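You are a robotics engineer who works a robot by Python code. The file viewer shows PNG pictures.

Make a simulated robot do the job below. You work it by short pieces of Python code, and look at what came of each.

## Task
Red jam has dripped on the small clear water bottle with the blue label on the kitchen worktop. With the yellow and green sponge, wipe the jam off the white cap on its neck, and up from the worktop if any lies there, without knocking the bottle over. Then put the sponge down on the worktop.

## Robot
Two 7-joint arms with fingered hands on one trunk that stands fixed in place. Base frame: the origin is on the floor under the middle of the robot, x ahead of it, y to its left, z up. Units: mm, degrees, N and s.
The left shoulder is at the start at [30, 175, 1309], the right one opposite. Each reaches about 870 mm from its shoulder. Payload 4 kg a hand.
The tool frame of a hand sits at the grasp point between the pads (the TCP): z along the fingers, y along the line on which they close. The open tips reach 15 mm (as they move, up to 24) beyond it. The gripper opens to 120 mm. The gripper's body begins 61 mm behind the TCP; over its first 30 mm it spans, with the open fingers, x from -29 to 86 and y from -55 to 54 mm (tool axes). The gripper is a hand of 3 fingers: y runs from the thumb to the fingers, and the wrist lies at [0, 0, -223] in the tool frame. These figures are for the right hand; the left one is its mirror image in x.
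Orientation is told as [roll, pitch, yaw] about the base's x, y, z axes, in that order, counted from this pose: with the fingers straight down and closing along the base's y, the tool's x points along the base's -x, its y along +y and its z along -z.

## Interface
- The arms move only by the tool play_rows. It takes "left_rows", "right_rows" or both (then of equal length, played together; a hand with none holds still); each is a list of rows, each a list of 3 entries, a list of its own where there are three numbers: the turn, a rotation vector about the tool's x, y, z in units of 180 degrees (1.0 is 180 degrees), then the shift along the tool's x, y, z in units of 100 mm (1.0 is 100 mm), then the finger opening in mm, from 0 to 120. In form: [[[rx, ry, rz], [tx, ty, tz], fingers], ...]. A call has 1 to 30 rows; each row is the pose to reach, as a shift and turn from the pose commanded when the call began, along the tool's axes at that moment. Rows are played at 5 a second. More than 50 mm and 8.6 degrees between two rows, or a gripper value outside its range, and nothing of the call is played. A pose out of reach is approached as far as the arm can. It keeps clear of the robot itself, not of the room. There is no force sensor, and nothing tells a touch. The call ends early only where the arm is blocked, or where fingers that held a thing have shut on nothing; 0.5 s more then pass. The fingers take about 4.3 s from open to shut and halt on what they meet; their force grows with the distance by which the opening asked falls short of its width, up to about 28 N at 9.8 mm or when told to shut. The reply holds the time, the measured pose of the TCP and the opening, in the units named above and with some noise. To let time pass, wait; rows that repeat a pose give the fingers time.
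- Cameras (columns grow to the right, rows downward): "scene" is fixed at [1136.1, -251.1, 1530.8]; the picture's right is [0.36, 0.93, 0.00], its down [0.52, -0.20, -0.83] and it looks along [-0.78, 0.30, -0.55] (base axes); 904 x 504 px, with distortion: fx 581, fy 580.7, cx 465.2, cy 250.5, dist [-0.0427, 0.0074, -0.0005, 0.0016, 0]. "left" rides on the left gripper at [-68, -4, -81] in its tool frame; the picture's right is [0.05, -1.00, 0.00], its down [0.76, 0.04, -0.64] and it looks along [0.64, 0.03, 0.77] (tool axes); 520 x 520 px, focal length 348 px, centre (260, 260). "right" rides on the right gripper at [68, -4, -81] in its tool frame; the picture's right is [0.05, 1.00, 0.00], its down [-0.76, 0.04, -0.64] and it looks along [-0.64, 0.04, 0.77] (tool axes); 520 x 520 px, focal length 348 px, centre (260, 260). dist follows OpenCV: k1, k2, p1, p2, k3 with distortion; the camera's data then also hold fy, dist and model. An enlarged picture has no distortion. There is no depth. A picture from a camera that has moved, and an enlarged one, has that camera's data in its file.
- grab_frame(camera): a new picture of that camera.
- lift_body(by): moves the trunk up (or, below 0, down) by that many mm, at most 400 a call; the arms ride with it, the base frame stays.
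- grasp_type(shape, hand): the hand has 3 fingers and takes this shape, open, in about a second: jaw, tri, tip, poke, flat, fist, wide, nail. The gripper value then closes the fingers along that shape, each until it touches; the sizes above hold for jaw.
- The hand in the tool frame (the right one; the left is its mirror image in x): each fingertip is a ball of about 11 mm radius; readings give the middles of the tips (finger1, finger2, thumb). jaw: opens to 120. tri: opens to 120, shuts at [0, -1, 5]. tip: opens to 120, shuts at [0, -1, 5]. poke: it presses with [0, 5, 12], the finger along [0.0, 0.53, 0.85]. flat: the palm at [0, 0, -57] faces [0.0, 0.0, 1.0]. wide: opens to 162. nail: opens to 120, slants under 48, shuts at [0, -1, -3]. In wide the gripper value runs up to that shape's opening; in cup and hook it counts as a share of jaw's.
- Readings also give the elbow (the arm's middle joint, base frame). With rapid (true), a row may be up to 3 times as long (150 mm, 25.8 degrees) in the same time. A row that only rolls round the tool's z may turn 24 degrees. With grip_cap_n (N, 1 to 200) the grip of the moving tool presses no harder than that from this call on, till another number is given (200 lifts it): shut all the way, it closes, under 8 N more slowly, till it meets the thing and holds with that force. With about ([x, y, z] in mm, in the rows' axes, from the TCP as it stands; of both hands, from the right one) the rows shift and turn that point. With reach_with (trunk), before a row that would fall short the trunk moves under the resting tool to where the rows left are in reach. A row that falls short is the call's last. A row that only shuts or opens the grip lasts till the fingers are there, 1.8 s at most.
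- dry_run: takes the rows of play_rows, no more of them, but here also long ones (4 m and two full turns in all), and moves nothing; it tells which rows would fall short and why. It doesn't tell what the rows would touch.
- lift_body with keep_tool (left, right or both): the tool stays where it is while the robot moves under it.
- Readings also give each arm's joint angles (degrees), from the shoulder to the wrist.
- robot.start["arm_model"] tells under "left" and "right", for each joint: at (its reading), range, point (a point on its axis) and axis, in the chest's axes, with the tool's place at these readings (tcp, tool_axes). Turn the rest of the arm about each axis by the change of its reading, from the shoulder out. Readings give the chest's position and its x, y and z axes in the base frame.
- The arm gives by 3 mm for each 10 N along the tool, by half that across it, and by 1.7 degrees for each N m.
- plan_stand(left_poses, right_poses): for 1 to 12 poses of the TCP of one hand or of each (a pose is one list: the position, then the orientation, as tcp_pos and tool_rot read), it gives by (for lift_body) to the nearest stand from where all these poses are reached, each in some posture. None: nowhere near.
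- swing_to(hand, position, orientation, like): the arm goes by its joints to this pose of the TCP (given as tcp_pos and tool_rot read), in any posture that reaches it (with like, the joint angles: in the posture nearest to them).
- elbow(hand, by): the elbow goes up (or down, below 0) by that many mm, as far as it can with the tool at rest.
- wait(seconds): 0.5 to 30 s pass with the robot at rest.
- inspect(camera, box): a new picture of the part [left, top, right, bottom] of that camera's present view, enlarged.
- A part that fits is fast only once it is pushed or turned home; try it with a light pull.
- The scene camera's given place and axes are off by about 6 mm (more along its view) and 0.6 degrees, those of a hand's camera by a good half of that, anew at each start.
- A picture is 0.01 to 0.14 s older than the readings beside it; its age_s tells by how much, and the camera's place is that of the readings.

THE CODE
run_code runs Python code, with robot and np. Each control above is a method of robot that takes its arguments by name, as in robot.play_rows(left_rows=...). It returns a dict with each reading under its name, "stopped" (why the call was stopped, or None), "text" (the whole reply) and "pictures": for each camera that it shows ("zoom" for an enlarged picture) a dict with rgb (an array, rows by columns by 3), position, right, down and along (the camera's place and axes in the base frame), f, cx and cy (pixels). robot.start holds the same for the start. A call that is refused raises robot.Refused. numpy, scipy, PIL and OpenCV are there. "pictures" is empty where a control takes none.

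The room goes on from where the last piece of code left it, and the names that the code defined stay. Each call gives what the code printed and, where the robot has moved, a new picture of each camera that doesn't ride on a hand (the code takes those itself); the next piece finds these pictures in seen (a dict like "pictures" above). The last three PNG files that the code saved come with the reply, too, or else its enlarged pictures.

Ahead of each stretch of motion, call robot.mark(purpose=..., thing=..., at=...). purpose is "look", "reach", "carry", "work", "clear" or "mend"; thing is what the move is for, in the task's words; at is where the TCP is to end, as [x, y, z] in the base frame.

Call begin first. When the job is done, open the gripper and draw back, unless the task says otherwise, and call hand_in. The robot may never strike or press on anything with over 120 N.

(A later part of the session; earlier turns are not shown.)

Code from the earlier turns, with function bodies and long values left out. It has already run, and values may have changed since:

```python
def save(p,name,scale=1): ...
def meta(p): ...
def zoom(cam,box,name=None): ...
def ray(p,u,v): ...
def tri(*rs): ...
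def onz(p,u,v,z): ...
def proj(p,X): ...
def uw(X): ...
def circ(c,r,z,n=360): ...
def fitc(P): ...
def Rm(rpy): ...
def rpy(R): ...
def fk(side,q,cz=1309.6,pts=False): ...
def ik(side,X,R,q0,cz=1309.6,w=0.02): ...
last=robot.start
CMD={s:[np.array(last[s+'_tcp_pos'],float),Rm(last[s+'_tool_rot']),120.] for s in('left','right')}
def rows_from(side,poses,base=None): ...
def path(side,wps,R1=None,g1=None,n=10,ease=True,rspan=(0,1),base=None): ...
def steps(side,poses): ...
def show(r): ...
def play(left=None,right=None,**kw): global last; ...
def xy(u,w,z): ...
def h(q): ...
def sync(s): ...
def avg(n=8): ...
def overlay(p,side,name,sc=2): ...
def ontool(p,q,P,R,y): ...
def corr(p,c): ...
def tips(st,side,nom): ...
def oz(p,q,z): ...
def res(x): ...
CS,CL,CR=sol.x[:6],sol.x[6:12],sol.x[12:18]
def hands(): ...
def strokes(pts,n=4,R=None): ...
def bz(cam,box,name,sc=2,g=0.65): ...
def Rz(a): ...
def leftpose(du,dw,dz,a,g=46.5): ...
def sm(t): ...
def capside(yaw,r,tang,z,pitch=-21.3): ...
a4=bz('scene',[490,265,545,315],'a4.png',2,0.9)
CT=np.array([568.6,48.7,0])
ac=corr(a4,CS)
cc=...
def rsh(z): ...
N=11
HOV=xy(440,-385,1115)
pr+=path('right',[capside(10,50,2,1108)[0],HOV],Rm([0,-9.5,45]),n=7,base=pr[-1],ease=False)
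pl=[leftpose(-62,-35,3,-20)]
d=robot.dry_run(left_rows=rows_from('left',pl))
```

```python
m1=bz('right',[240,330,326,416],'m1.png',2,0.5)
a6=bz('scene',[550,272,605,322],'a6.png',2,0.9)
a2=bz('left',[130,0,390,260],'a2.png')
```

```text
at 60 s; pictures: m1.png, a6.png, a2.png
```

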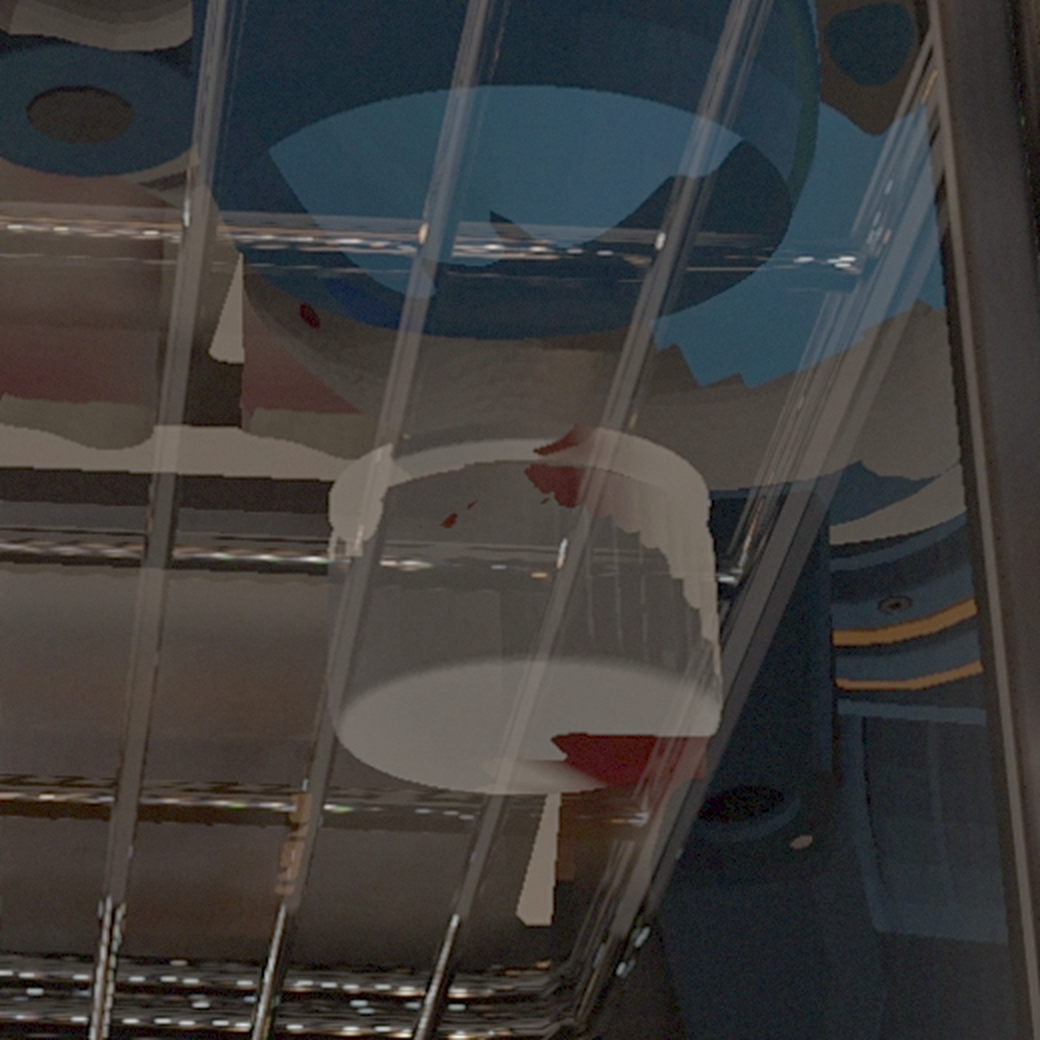

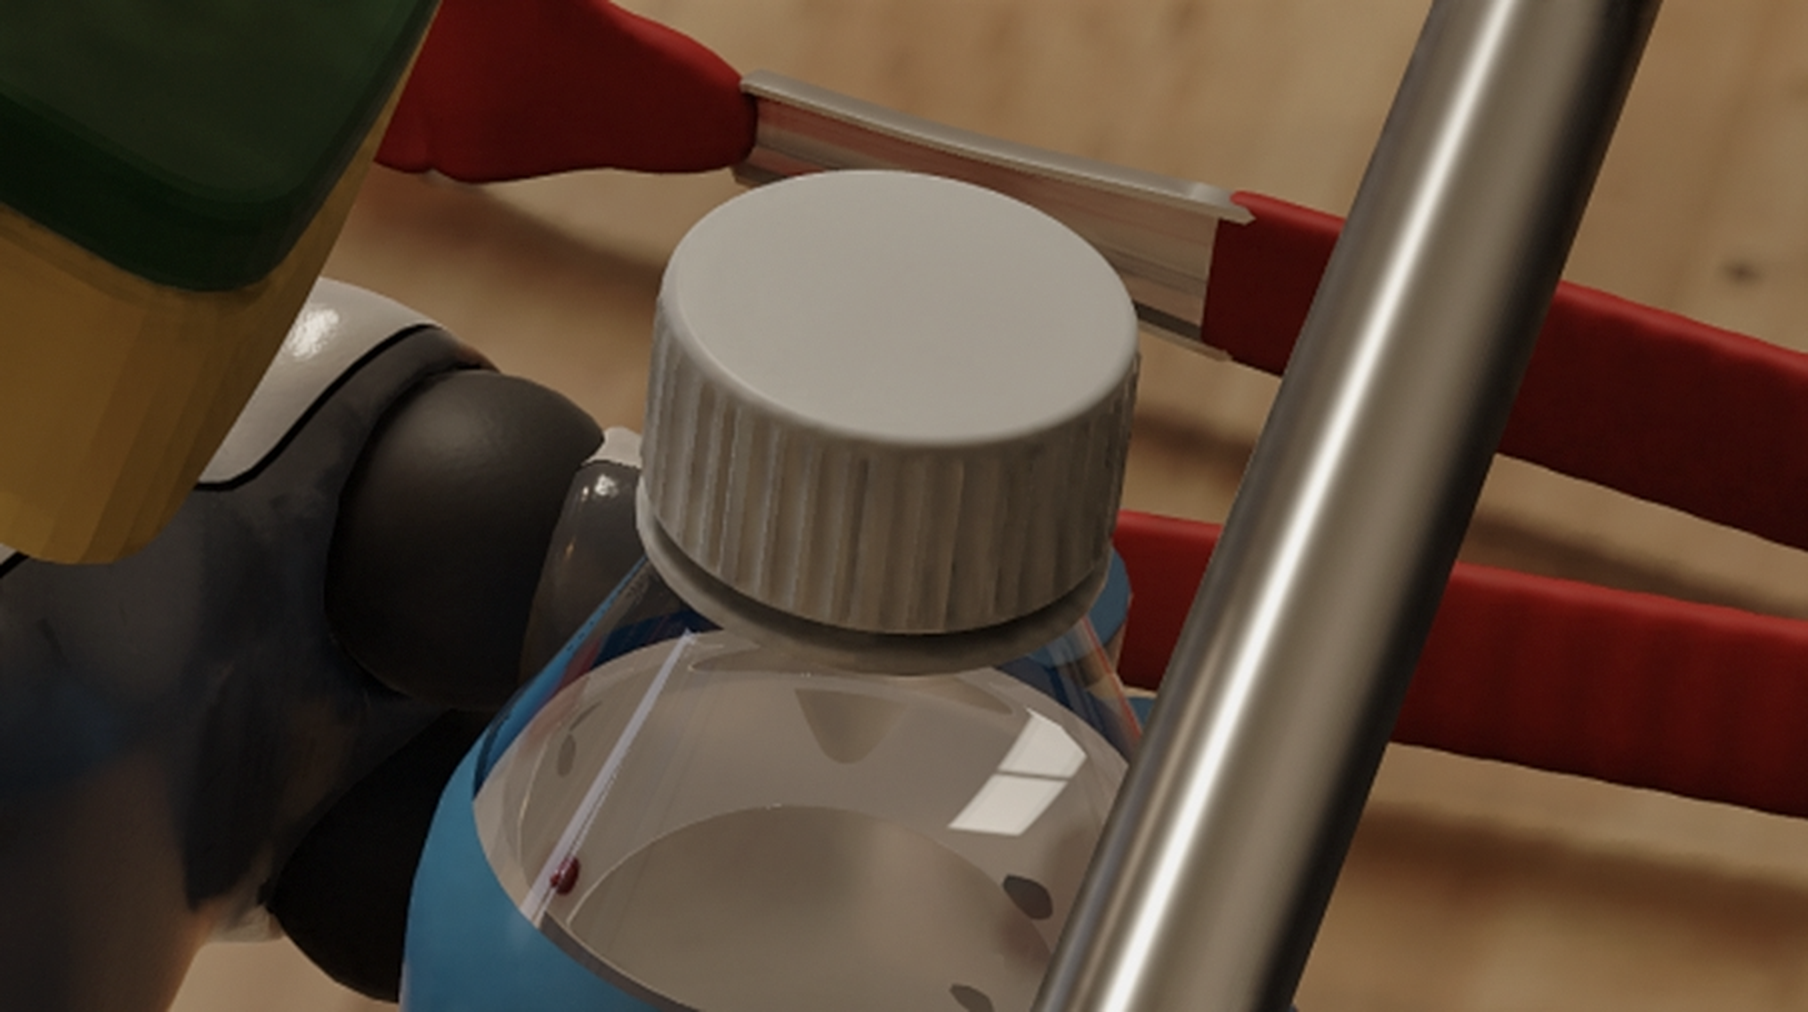

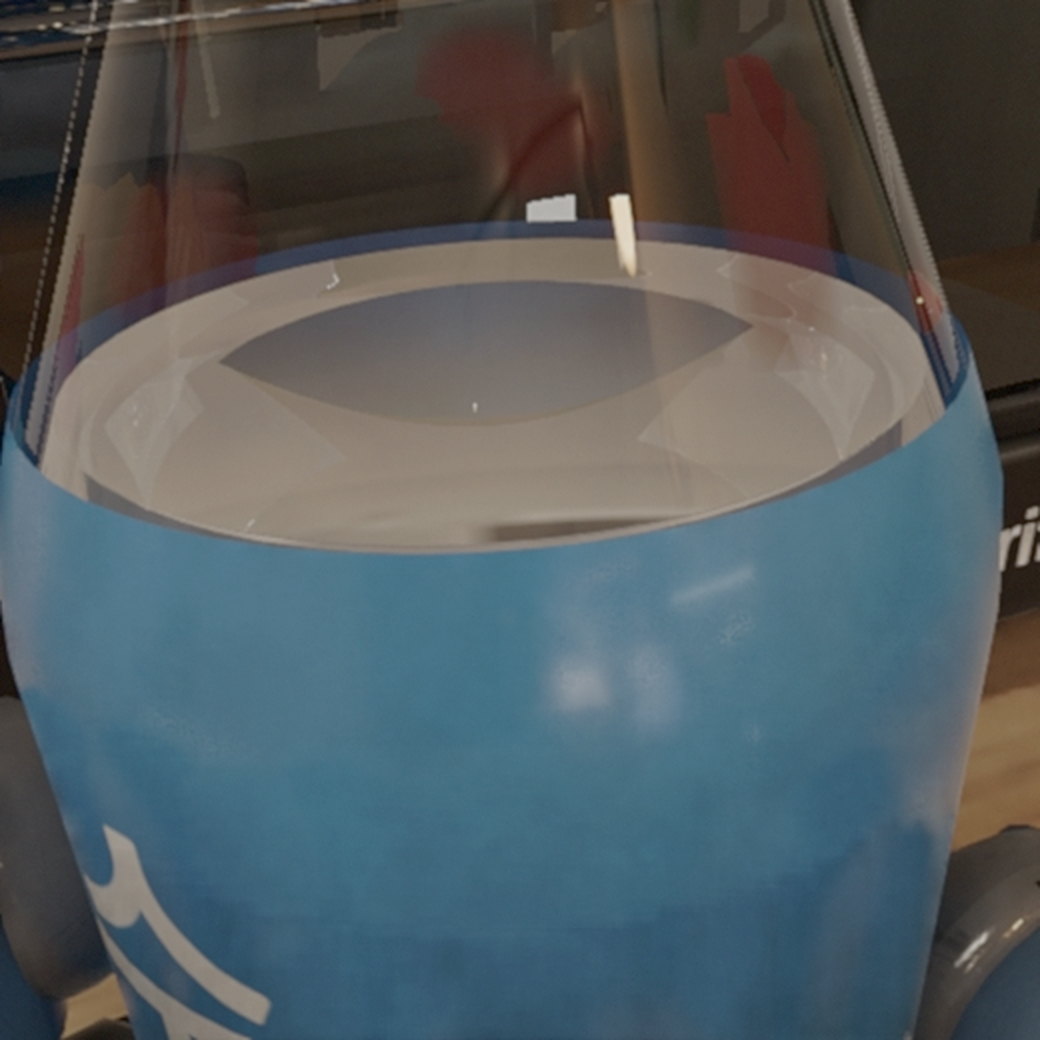

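```python
sync('left');sync('right')
P=CMD['left'][0]+[0,0,-2.7];Rl=CMD['left'][1]
robot.mark(purpose='carry',thing='water bottle, set down on the worktop',at=P.round(1).tolist())
play([(P+[0,0,1],Rl,46.5),(P,Rl,46.5)],None)
BN=np.array([608.4,118.6,0])
def wt(a,b,z,yaw=10,pitch=-9.5): return (BN+Rz(yaw)@np.array([a,b+6,0])+[0,0,z],Rm([0,pitch,yaw]),50)
pl=[(P,Rl,88)]
for s,dz in((6,0),(20,1),(42,3),(68,8)): pl.append((P-Rl[:,2]*s+[0,0,dz],Rl,88))
pl+=path('left',[[495,90,1000],[435,170,1085],[410,300,1160]],Rm([0,-72,-32]),n=14,base=pl[-1],ease=False)
hold=(CMD['right'][0],CMD['right'][1],50)
tg=wt(-88,-12,975)
pr=[hold]*11+path('right',[tg[0]+[10,-16,80],tg[0]],tg[1],n=10)
pl+=[pl[-1]]*(len(pr)-len(pl))
for a,b in zip(pl,pr): print(a[0],b[0],uw(b[0]),'far end gap',np.linalg.norm((b[0]+b[1]@np.array([-47,-6,10])-BN)[:2]).round(0))
print(steps('left',pl),steps('right',pr))
test=pr+[wt(-84,-12,938),wt(-84,26,938)]
d=robot.dry_run(left_rows=rows_from('left',pl+pl[-1:]*2),right_rows=rows_from('right',test)); print(d['text'])
```

```text
stopped None clock 60.2 chest [-0.0, -0.2, 1309.9]
left [605.2, 118.7, 965.9] [-4.5, -86.8, 24.3] 50.1 err [-0.6 -0.6  0.9] q [-35.6, 103.7, -36.9, 88.1, 55.9, -69.3, 101.6] elb [299.1, -17.0, 1266.5]
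right [582.7, 40.7, 1116.0] [0.0, -9.3, 45.2] 43.1 err [-0.3 -0.2  0.3] q [-11.5, 60.5, 14.3, 71.9, -35.5, 51.9, -94.8] elb [327.9, -155.8, 1458.7]
[605.8 119.3 965. ] [ 583.    40.9 1115.7] [ 441.2 -383.3 1115.7] far end gap 50.0
[600.2 117.3 965.4] [ 583.    40.9 1115.7] [ 441.2 -383.3 1115.7] far end gap 50.0
[587.  112.6 967.2] [ 583.    40.9 1115.7] [ 441.2 -383.3 1115.7] far end gap 50.0
[566.3 105.2 970.5] [ 583.    40.9 1115.7] [ 441.2 -383.3 1115.7] far end gap 50.0
[541.9  96.4 977. ] [ 583.    40.9 1115.7] [ 441.2 -383.3 1115.7] far end gap 50.0
[519.4  91.5 986.8] [ 583.    40.9 1115.7] [ 441.2 -383.3 1115.7] far end gap 50.0
[498.6  89.7 997.7] [ 583.    40.9 1115.7] [ 441.2 -383.3 1115.7] far end gap 50.0
[ 481.1   93.9 1010.7] [ 583.    40.9 1115.7] [ 441.2 -383.3 1115.7] far end gap 50.0
[ 466.9  103.9 1025.7] [ 583.    40.9 1115.7] [ 441.2 -383.3 1115.7] far end gap 50.0
[ 455.5  118.5 1041.8] [ 583.    40.9 1115.7] [ 441.2 -383.3 1115.7] far end gap 50.0
[ 446.4  136.4 1058.4] [ 583.    40.9 1115.7] [ 441.2 -383.3 1115.7] far end gap 50.0
[ 439.1  156.3 1074.8] [ 576.8   45.7 1110.1] [ 440.2 -375.6 1110.1] far end gap 45.0
[ 433.1  177.  1090. ] [ 567.2   53.1 1101.2] [ 438.6 -363.5 1101.2] far end gap 39.0
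[ 427.9  197.7 1103.9] [ 555.5   62.3 1089.4] [ 436.8 -348.7 1089.4] far end gap 34.0
[ 423.4  218.3 1116.6] [ 543.7   71.8 1074.9] [ 435.2 -333.7 1074.9] far end gap 34.0
[ 419.6  238.7 1128.3] [ 533.9   80.4 1057.6] [ 434.3 -320.7 1057.6] far end gap 36.0
[ 416.1  259.2 1139.2] [ 527.7   86.8 1038.1] [ 434.5 -311.7 1038.1] far end gap 39.0
[ 413.   279.6 1149.7] [ 524.6   91.2 1017.9] [ 435.4 -306.4 1017.9] far end gap 41.0
[ 410.  300. 1160.] [523.3  94.2 999.4] [ 436.7 -303.4  999.4] far end gap 41.0
[ 410.  300. 1160.] [522.9  96.2 984.5] [ 437.8 -301.7  984.5] far end gap 42.0
[ 410.  300. 1160.] [522.8  97.4 975. ] [ 438.5 -300.8  975. ] far end gap 42.0
(np.float64(26.8), np.float64(3.8)) (np.float64(21.6), np.float64(4.6))
every row is in reach
left fingertips at the last pose, as now bent (base frame): [[437.0, 324.0, 1173.0], [429.0, 330.0, 1143.0], [393.0, 266.0, 1158.0]]
right fingertips at the last pose, as now bent (base frame): [[501.0, 166.0, 930.0], [531.0, 171.0, 934.0], [528.0, 100.0, 933.0]]
at 60 s; pictures: scene
```

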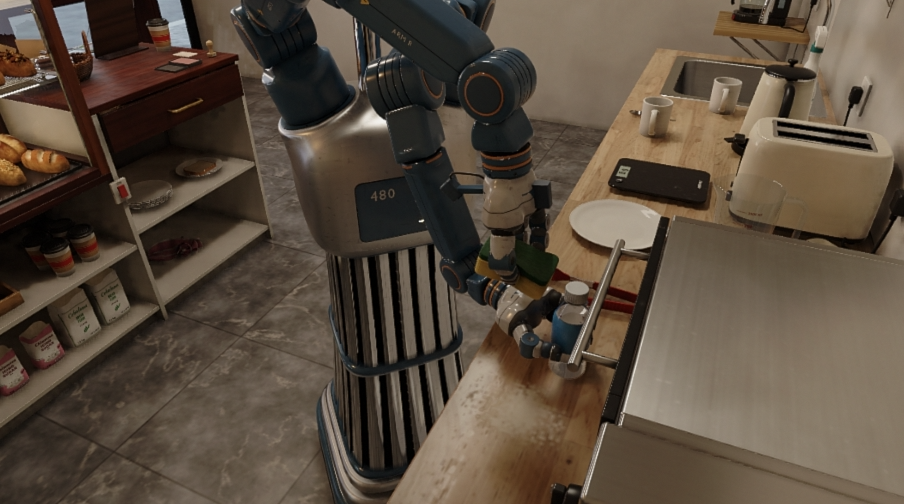

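```python
Rl0=Rm([0,-21.3,0])
SP=np.array([Rl0.T@np.array([a,b-6,z]) for a in(-48,-25,0,25,48) for b in np.linspace(-31,31,9) for z in(-24,7)])
def gap(p):
    X=p[0]+SP@p[1].T; r=np.linalg.norm((X-BN)[:,:2],axis=1)-np.interp(X[:,2],[1005,1040],[28.5,16]); dz=np.clip(X[:,2]-1061,0,None)
    return np.hypot(np.clip(r,0,None),dz).min().round(1)
tg=wt(-90,-12,962)
pr=[hold]*11+path('right',[[535,52,1095],wt(-108,-18,1020)[0],tg[0]],tg[1],n=12,rspan=(0,.6))
pl+=[pl[-1]]*(len(pr)-len(pl))
print([float(gap(p)) for p in pr[10:]],[p[0] for p in pr[10:]],steps('right',pr))
robot.mark(purpose='clear',thing='water bottle',at=pl[-1][0].round(1).tolist())
play(pl[:1],None)
L10=robot.grab_frame(camera='left')['pictures']['left']; save(L10,'L10.png',2)
s7=bz('scene',[480,250,640,400],'s7.png',1,0.7)
```

```text
[27.3, 27.1, 28.7, 33.4, 40.5, 42.3, 43.7, 38.2, 33.9, 26.5, 21.2, 16.5, 13.2] [array([ 583. ,   40.9, 1115.7]), array([ 574.7,   42.2, 1113.1]), array([ 562.2,   44.4, 1108.9]), array([ 547.1,   47.8, 1102.5]), array([ 531.7,   53.5, 1092.4]), array([ 518.6,   62. , 1077.4]), array([ 509.2,   72.1, 1058.6]), array([ 504.5,   81.7, 1037.7]), array([ 504.4,   88.9, 1017. ]), array([508. ,  93. , 998.3]), array([513. ,  95.2, 982.4]), array([517.6,  96.4, 970. ]), array([520.8,  97.1, 962. ])] (np.float64(23.5), np.float64(6.4))
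stopped None clock 61.7 chest [-0.0, -0.1, 1309.8]
left [605.0, 119.5, 964.4] [-3.4, -86.7, 23.2] 87.9 err [-0.8  0.2 -0.6] q [-35.6, 103.8, -36.8, 88.0, 55.9, -69.3, 101.5] elb [299.6, -17.2, 1263.7]
right [582.7, 40.8, 1116.0] [0.0, -9.3, 45.2] 43.1 err [-0.3 -0.1  0.3] q [-11.5, 60.5, 14.3, 71.9, -35.5, 51.9, -94.8] elb [327.9, -155.8, 1458.7]
at 62 s; pictures: scene, L10.png, s7.png
```

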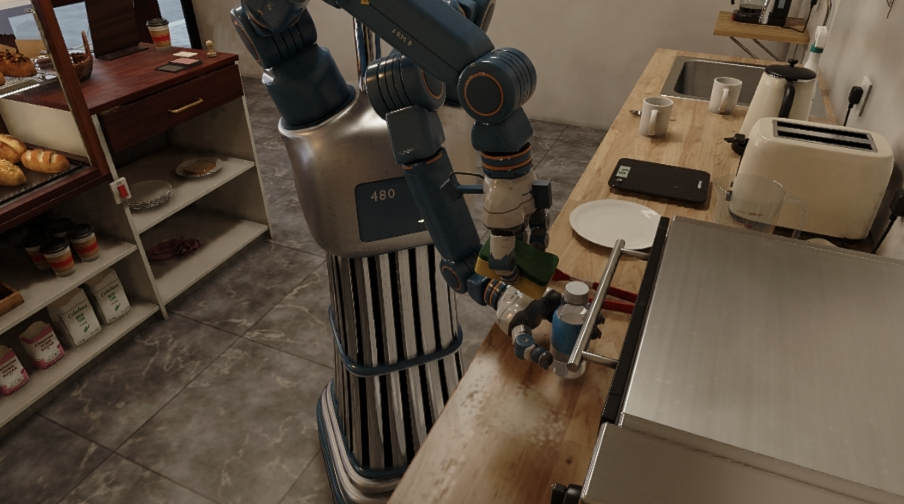

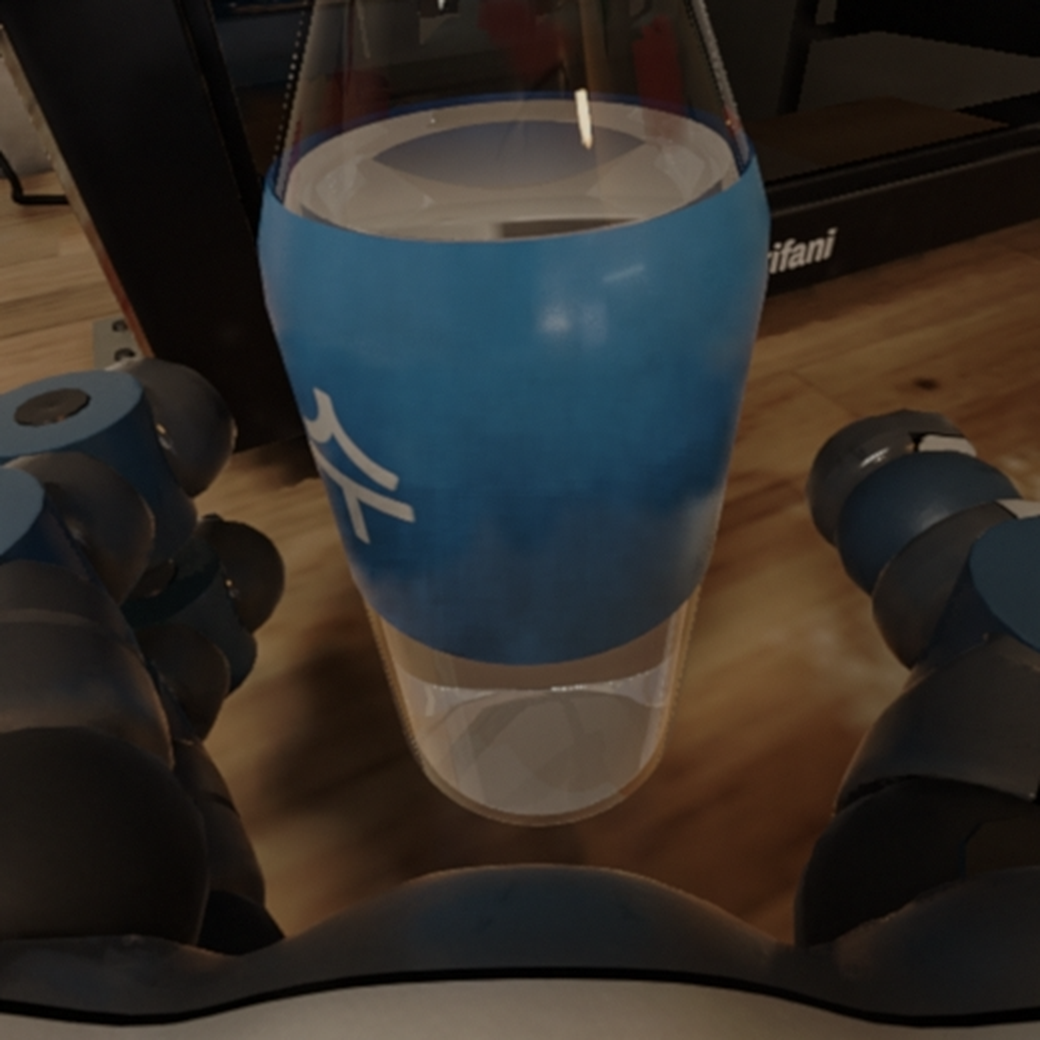

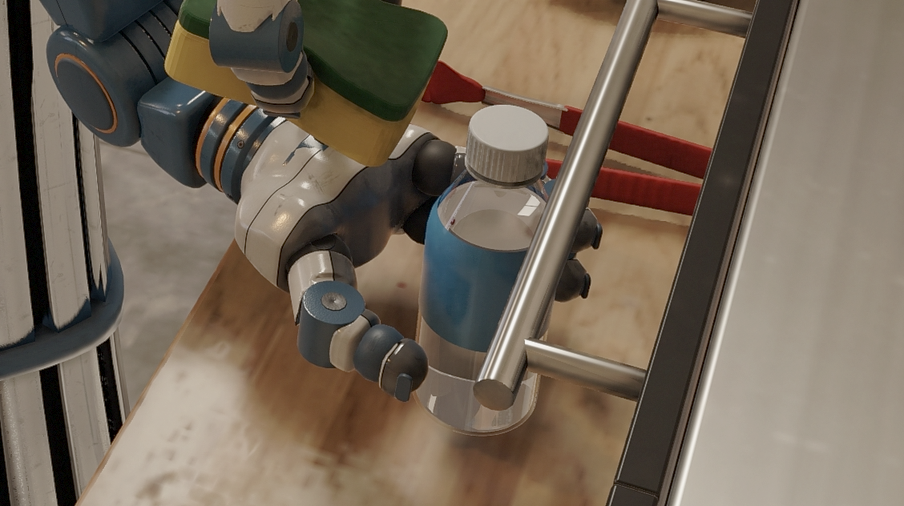

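```python
robot.mark(purpose='clear',thing='water bottle',at=pl[-1][0].round(1).tolist())
play(pl[1:11],None)
L11=bz('left',[0,0,520,520],'L11.png',2,0.7)
q=proj(corr(L11,CL),BN+[0,0,1040])[0]; print(q)
l1b=bz('left',[int(q[0]-55),max(0,int(q[1]-55)),int(q[0]+55),max(0,int(q[1]-55))+110],'l1b.png',2,0.7)
s7=bz('scene',[500,300,620,400],'s7.png',2,0.8)
```

```text
stopped None clock 64.3 chest [0.3, -0.4, 1310.4]
left [444.8, 135.6, 1058.0] [10.4, -80.3, -12.3] 88.3 err [-1.6 -0.8 -0.4] q [-49.4, 98.5, -41.6, 139.0, 31.9, -96.4, 134.3] elb [259.7, -68.7, 1316.0]
right [582.7, 40.5, 1116.0] [0.0, -9.3, 45.2] 43.1 err [-0.3 -0.4  0.3] q [-11.5, 60.6, 14.3, 71.9, -35.5, 51.7, -94.7] elb [330.0, -153.6, 1458.2]
[277.2  85.1]
at 64 s; pictures: scene, L11.png, l1b.png, s7.png
```

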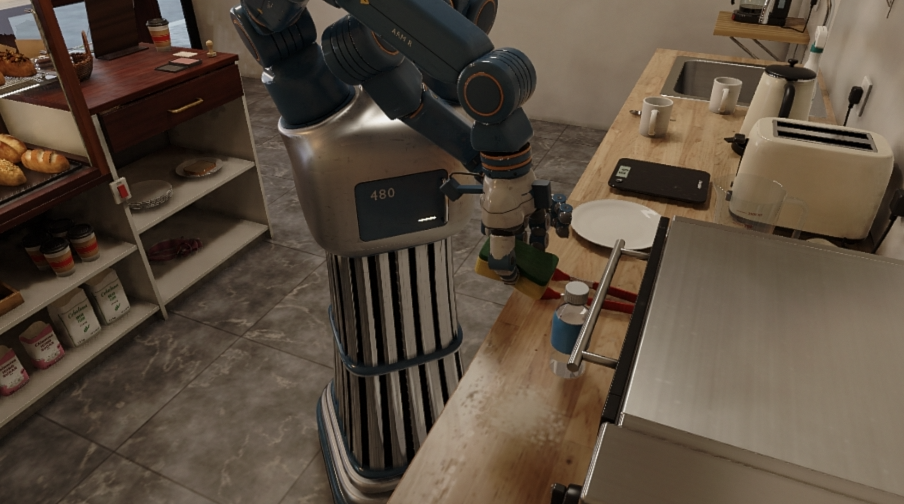

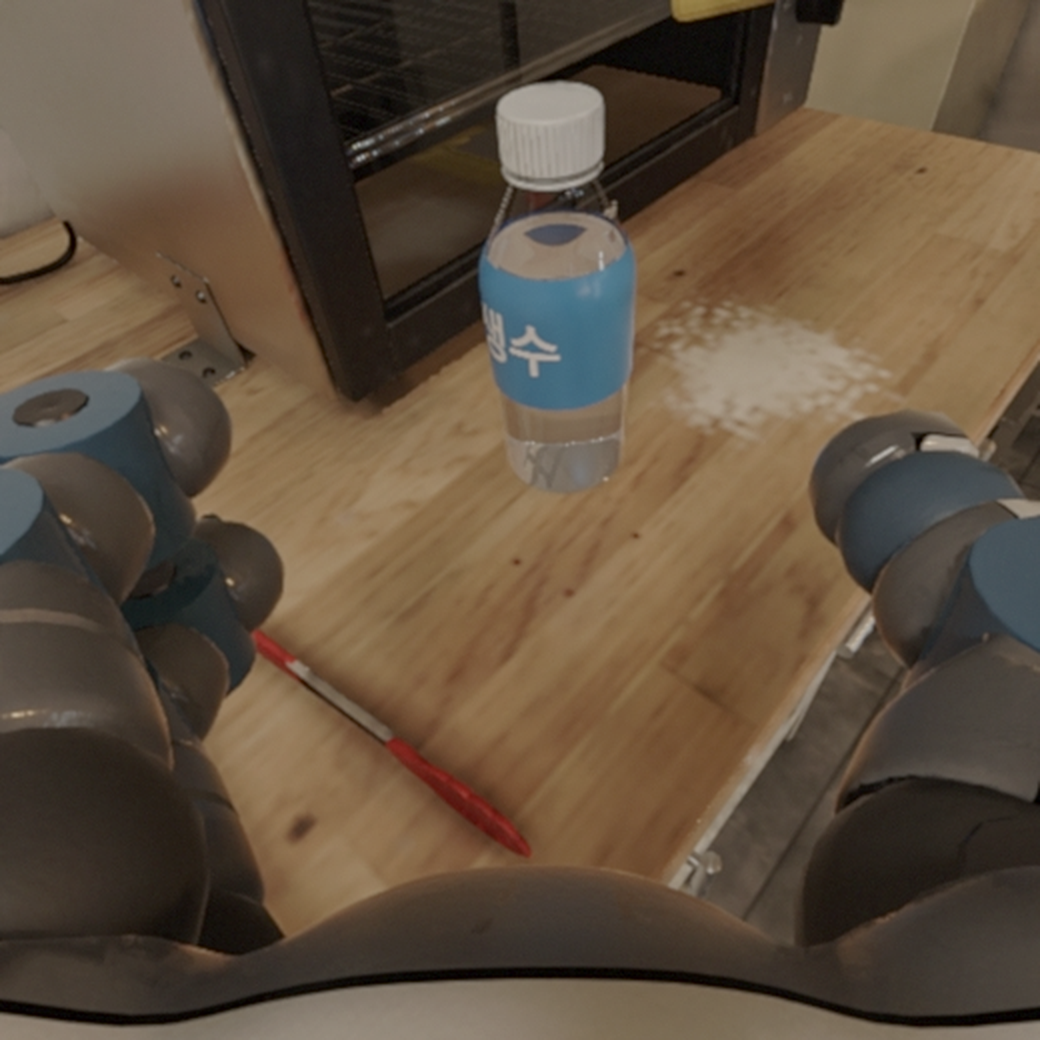

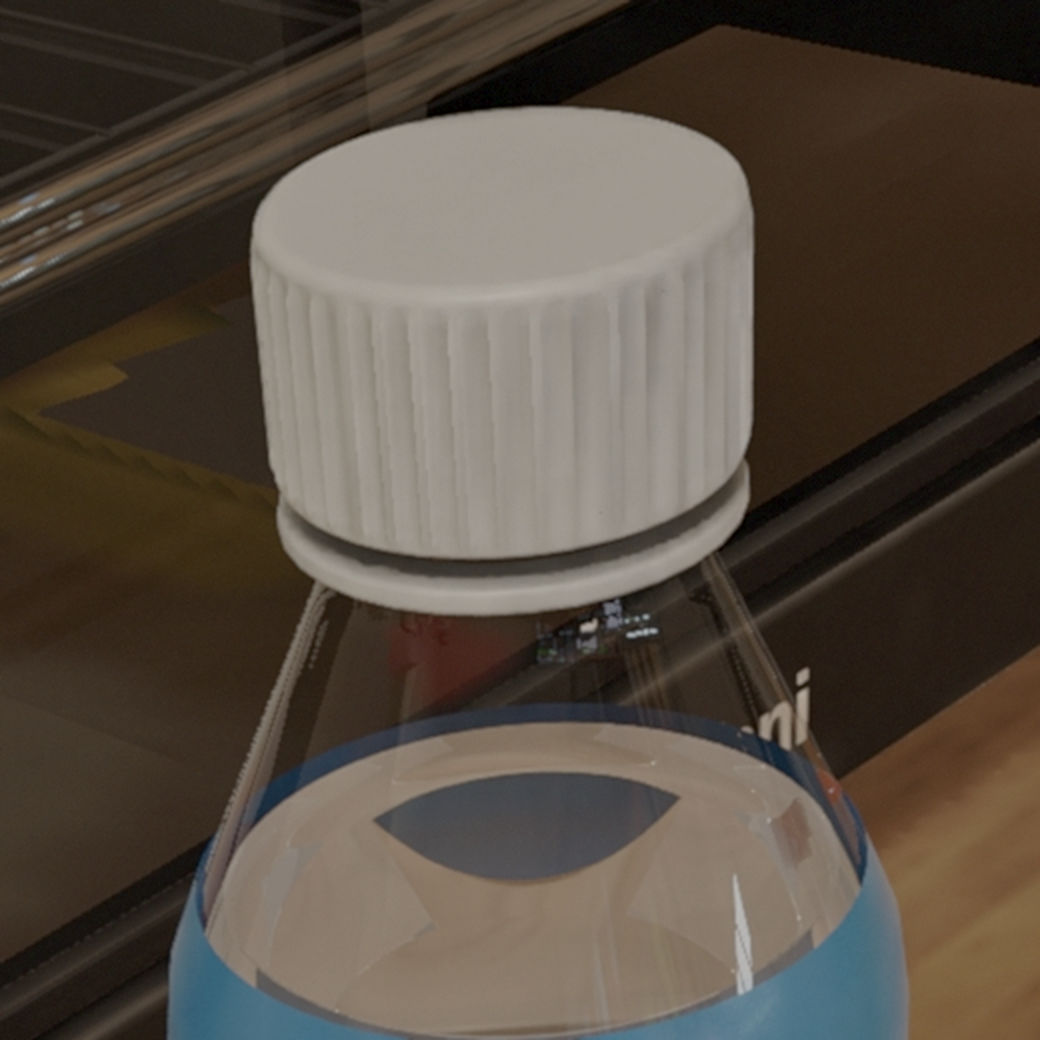

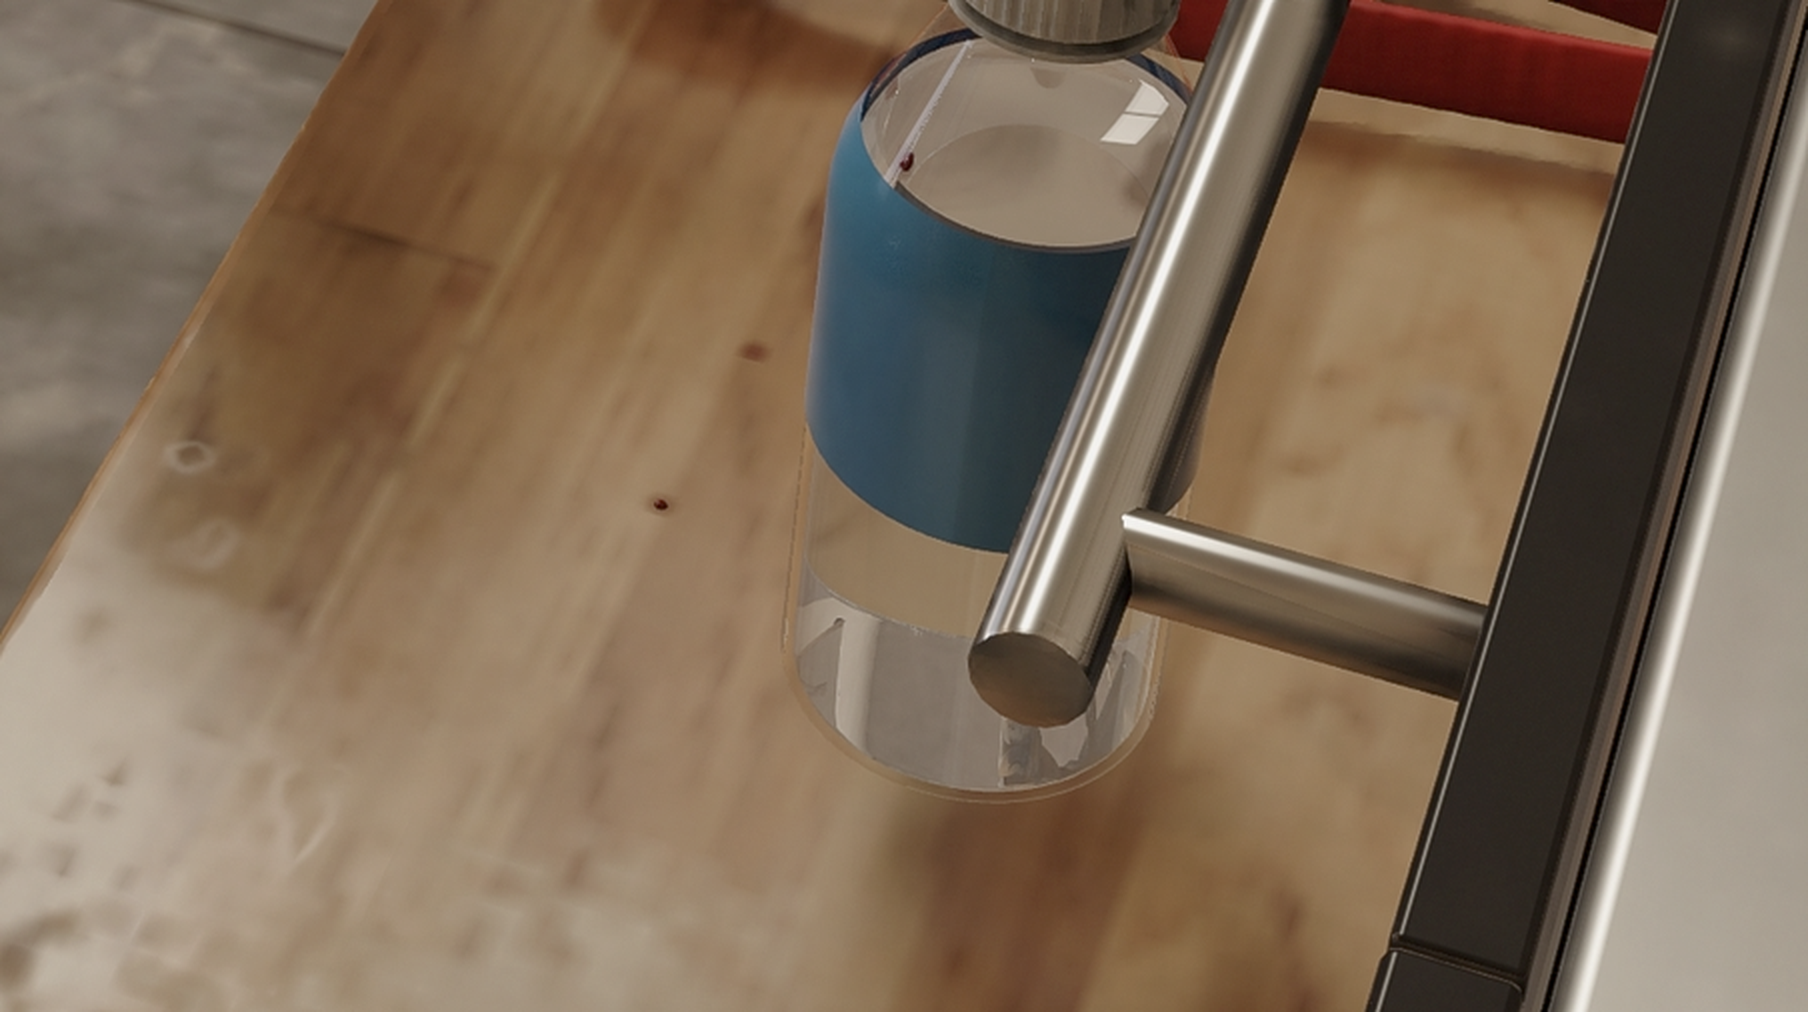

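```python
w1=bz('left',[200,190,380,370],'w1.png',2,0.7)
lc=corr(L11,CL)
c,e=fitc([oz(corr(L10,CL),h(q),963.3) for q in [(368,607),(410,638),(470,659),(535,665),(605,654),(665,622),(698,585)]]); print('bottle',c,e)
BN=np.array([c[0],c[1],0])
SPOTS=[oz(lc,h(q),912) for q in [(516,562),(570,593),(636,536)]]
for X in SPOTS: print(X,Rz(-10)@(X-BN))
print('tongs',[uw(oz(lc,h(q),930)) for q in [(528,852),(390,742),(258,637)]])
tg=wt(-90,-12,962)
pl2=path('left',[[428,198,1104],[410,300,1160]],Rm([0,-72,-32]),n=10)
pr=[hold]*2+path('right',[[535,52,1095],wt(-108,-18,1020)[0],tg[0]],tg[1],n=12,rspan=(0,.6))
pl2+=[pl2[-1]]*(len(pr)-len(pl2))
print(steps('left',pl2),steps('right',pr),[float(gap(p)) for p in pr])
d=robot.dry_run(left_rows=rows_from('left',pl2),right_rows=rows_from('right',pr)); print(d['text'])
if 'every row' in d['text']:
    robot.mark(purpose='carry',thing='sponge, to the jam drops on the worktop',at=pr[-1][0].round(1).tolist())
    play(pl2,pr)
    R12=bz('right',[0,0,520,520],'R12.png',2,0.7)
    L12=bz('left',[0,0,520,520],'L12.png',2,0.7)
```

```text
bottle [607.5 119.6  28.4] 0.3
[549.  145.1 912. ] [-53.2  35.3 912. ]
[531.5 124.6 912. ] [-74.   18.1 912. ]
[557.1  94.9 912. ] [-54.  -15.6 912. ]
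tongs [array([ 408.6, -203.9,  930. ]), array([ 463.3, -199.2,  930. ]), array([ 530. , -193.5,  930. ])]
(np.float64(25.7), np.float64(4.0)) (np.float64(23.5), np.float64(6.4)) [27.7, 27.7, 27.3, 28.8, 33.3, 40.3, 42.1, 43.5, 38.1, 34.0, 26.5, 21.3, 16.5, 13.2]
every row is in reach
left fingertips at the last pose, as now bent (base frame): [[446.0, 339.0, 1172.0], [438.0, 345.0, 1143.0], [382.0, 249.0, 1158.0]]
right fingertips at the last pose, as now bent (base frame): [[501.0, 129.0, 954.0], [531.0, 133.0, 958.0], [528.0, 63.0, 957.0]]
stopped None clock 69.6 chest [0.8, 0.8, 1309.3]
left [406.5, 298.6, 1158.7] [1.4, -71.7, -33.2] 88.3 err [-3.5 -1.4 -1.3] q [48.4, 26.1, -3.5, 134.2, -86.3, -60.7, 92.8] elb [147.8, 398.7, 1529.5]
right [519.7, 98.7, 959.8] [0.1, -9.4, 10.1] 43.1 err [-0.2  0.6 -2.2] q [-26.8, 75.7, -3.5, 78.3, -35.3, 30.4, -44.4] elb [328.5, -53.0, 1402.0]
at 70 s; pictures: scene, w1.png, R12.png, L12.png
```

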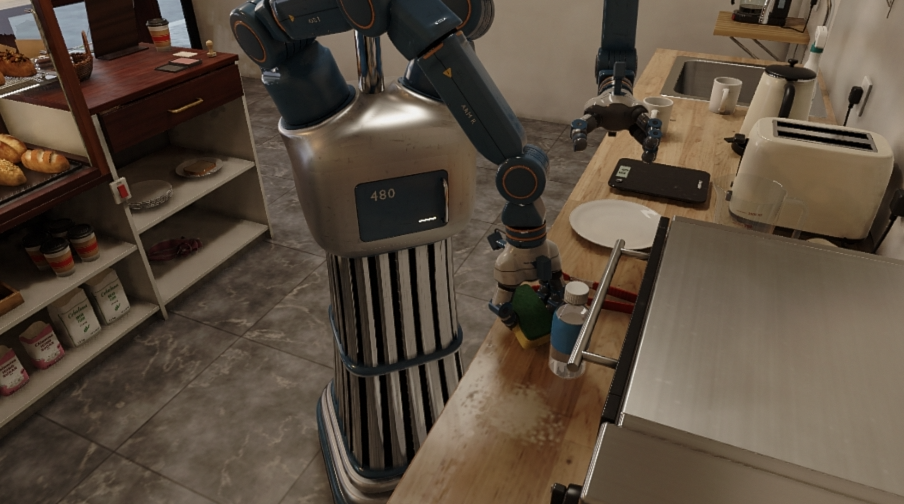

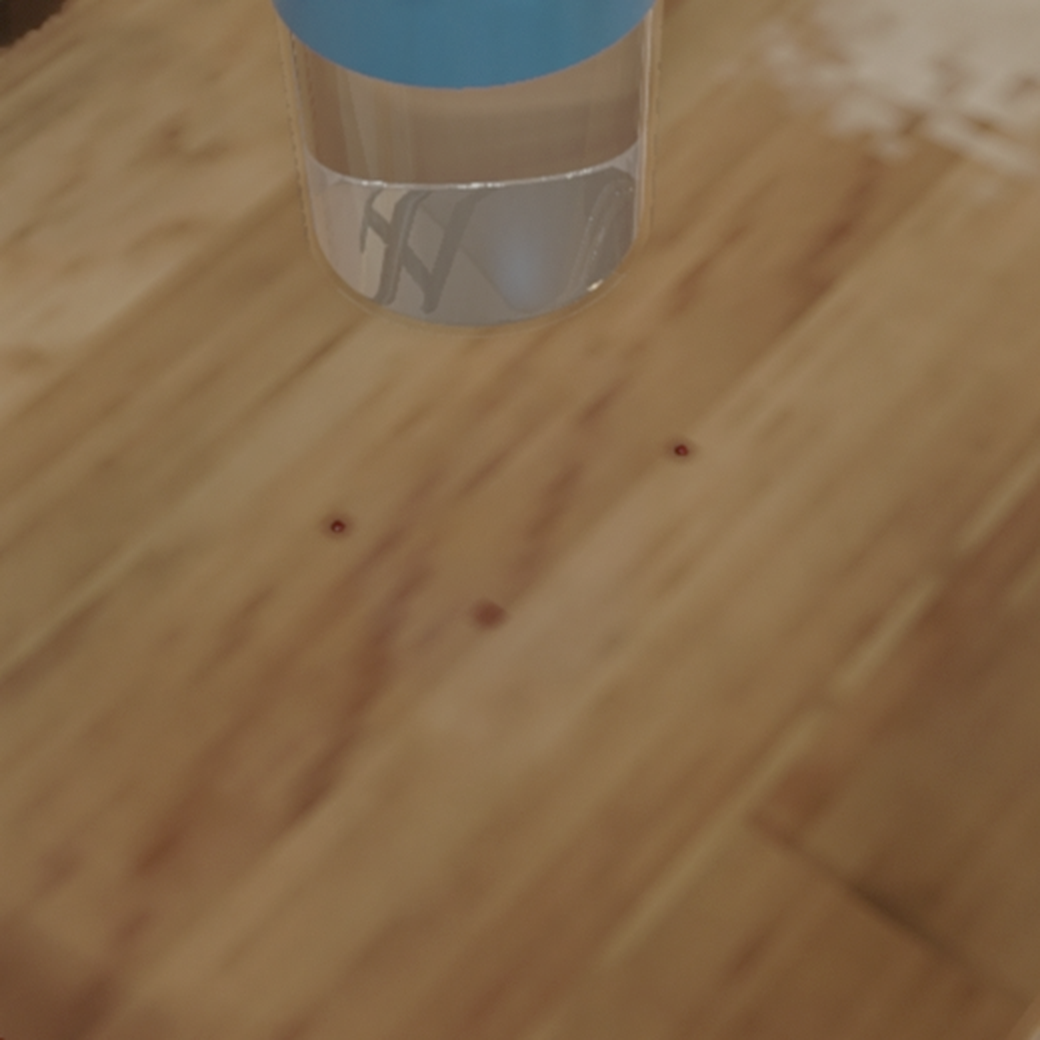

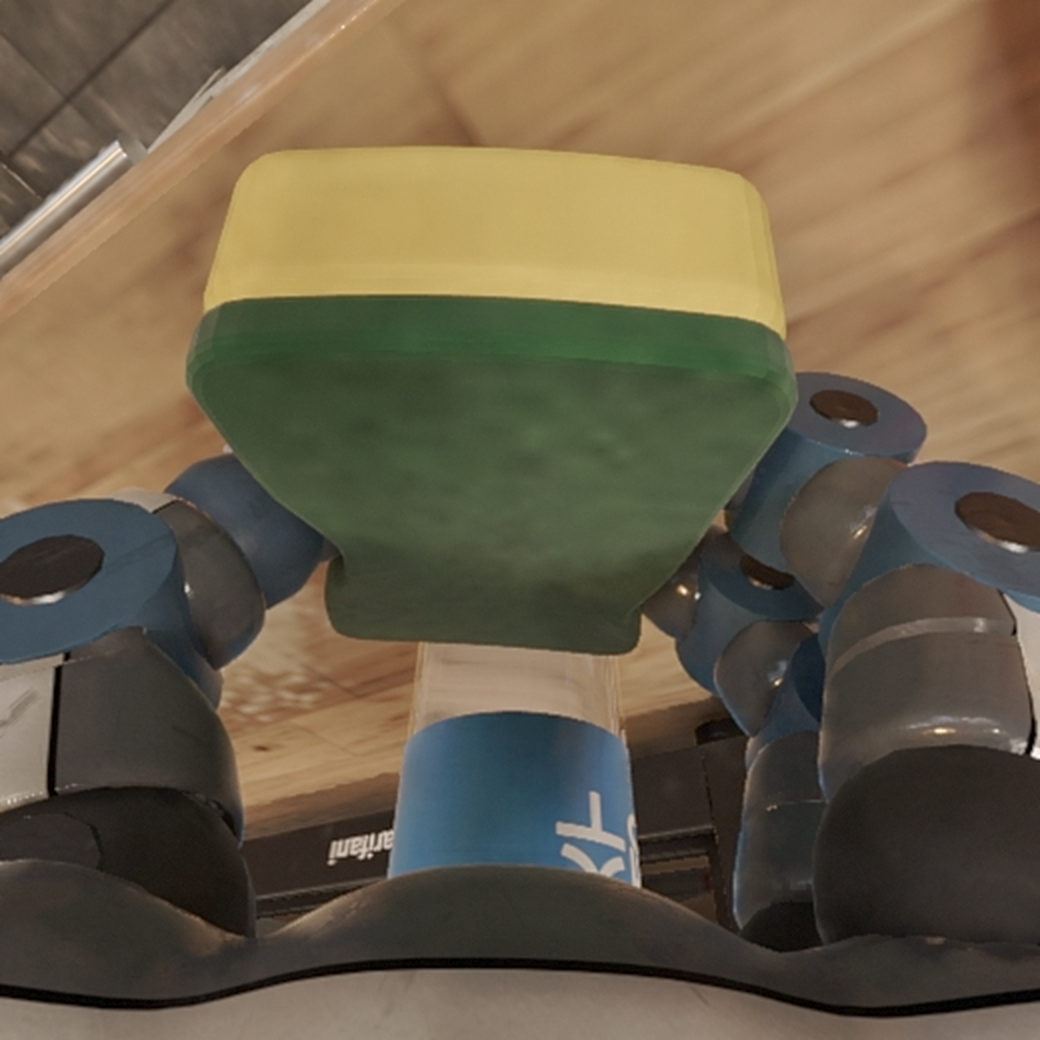

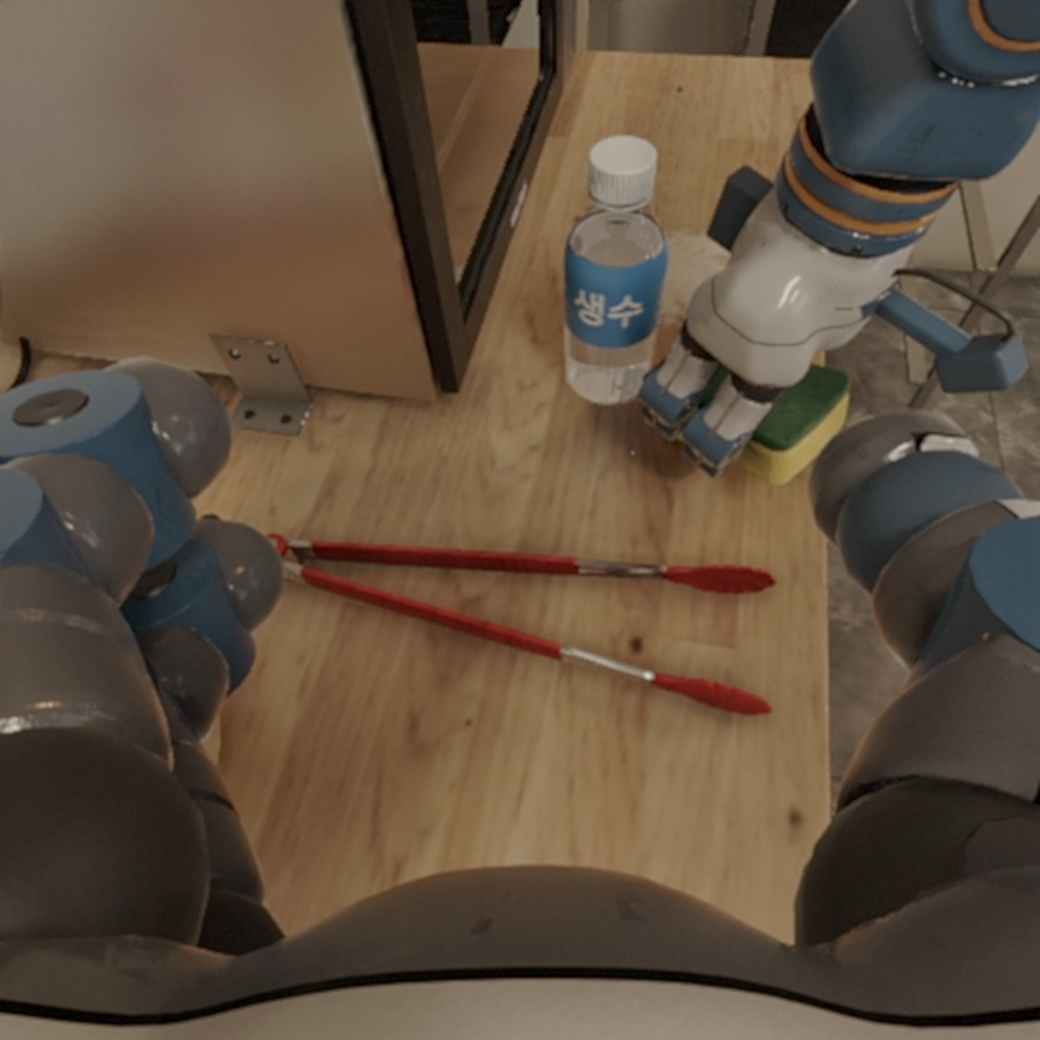

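```python
sync('right')
pr=path('right',[wt(-87,-12,937.3)[0]],Rm([0,-9.5,10]),n=4)
for (a,b),n in [((-86,24),5),((-87,-8),4),((-87,23),4),((-105,9),3),((-107,-6),3)]:
    pr+=path('right',[wt(a,b,937.2)[0]],n=n,base=pr[-1])
pr+=path('right',[wt(-109,-18,958)[0],wt(-100,-62,990)[0]],Rm([0,-12,18]),n=6,base=pr[-1],rspan=(.3,1))
print(len(pr),steps('right',pr),[float(gap(p)) for p in pr])
d=robot.dry_run(right_rows=rows_from('right',pr)); print(d['text'])
if 'every row' in d['text']:
    robot.mark(purpose='work',thing='wipe the jam drops up from the worktop with the sponge',at=pr[-1][0].round(1).tolist())
    play(None,pr)
    L13=bz('left',[0,0,520,520],'L13.png',2,0.7)
    w2=bz('left',[265,165,385,285],'w2.png',2,0.7); print(2*proj(corr(w2,CL),np.array(SPOTS)))
    s7=bz('scene',[500,300,620,400],'s7.png',2,0.8)
```

```text
29 (np.float64(17.0), np.float64(2.6)) [12.8, 11.8, 10.8, 10.2, 10.0, 9.7, 9.6, 9.4, 9.1, 9.4, 9.6, 9.9, 10.1, 10.1, 10.1, 10.1, 10.1, 15.4, 23.0, 28.1, 28.7, 29.5, 30.1, 31.1, 32.1, 32.0, 31.0, 31.1, 32.1]
every row is in reach
right fingertips at the last pose, as now bent (base frame): [[496.0, 74.0, 983.0], [525.0, 83.0, 988.0], [532.0, 12.0, 987.0]]
stopped None clock 75.8 chest [0.8, 0.7, 1309.3]
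left [406.8, 298.7, 1158.4] [1.4, -71.7, -33.2] 88.3 err [-3.2 -1.3 -1.6] q [48.4, 26.2, -3.4, 134.1, -86.2, -60.7, 92.8] elb [147.3, 401.2, 1528.1]
right [520.7, 46.2, 991.2] [-0.1, -12.2, 18.0] 43.1 err [ 2.  -0.9  1.2] q [-23.1, 65.9, -4.5, 90.9, -40.9, 23.4, -50.9] elb [323.9, -96.0, 1446.6]
[[436.8 522.8]
 [633.1 536. ]
 [679.1 326.4]]
at 76 s; pictures: scene, L13.png, w2.png, s7.png
```

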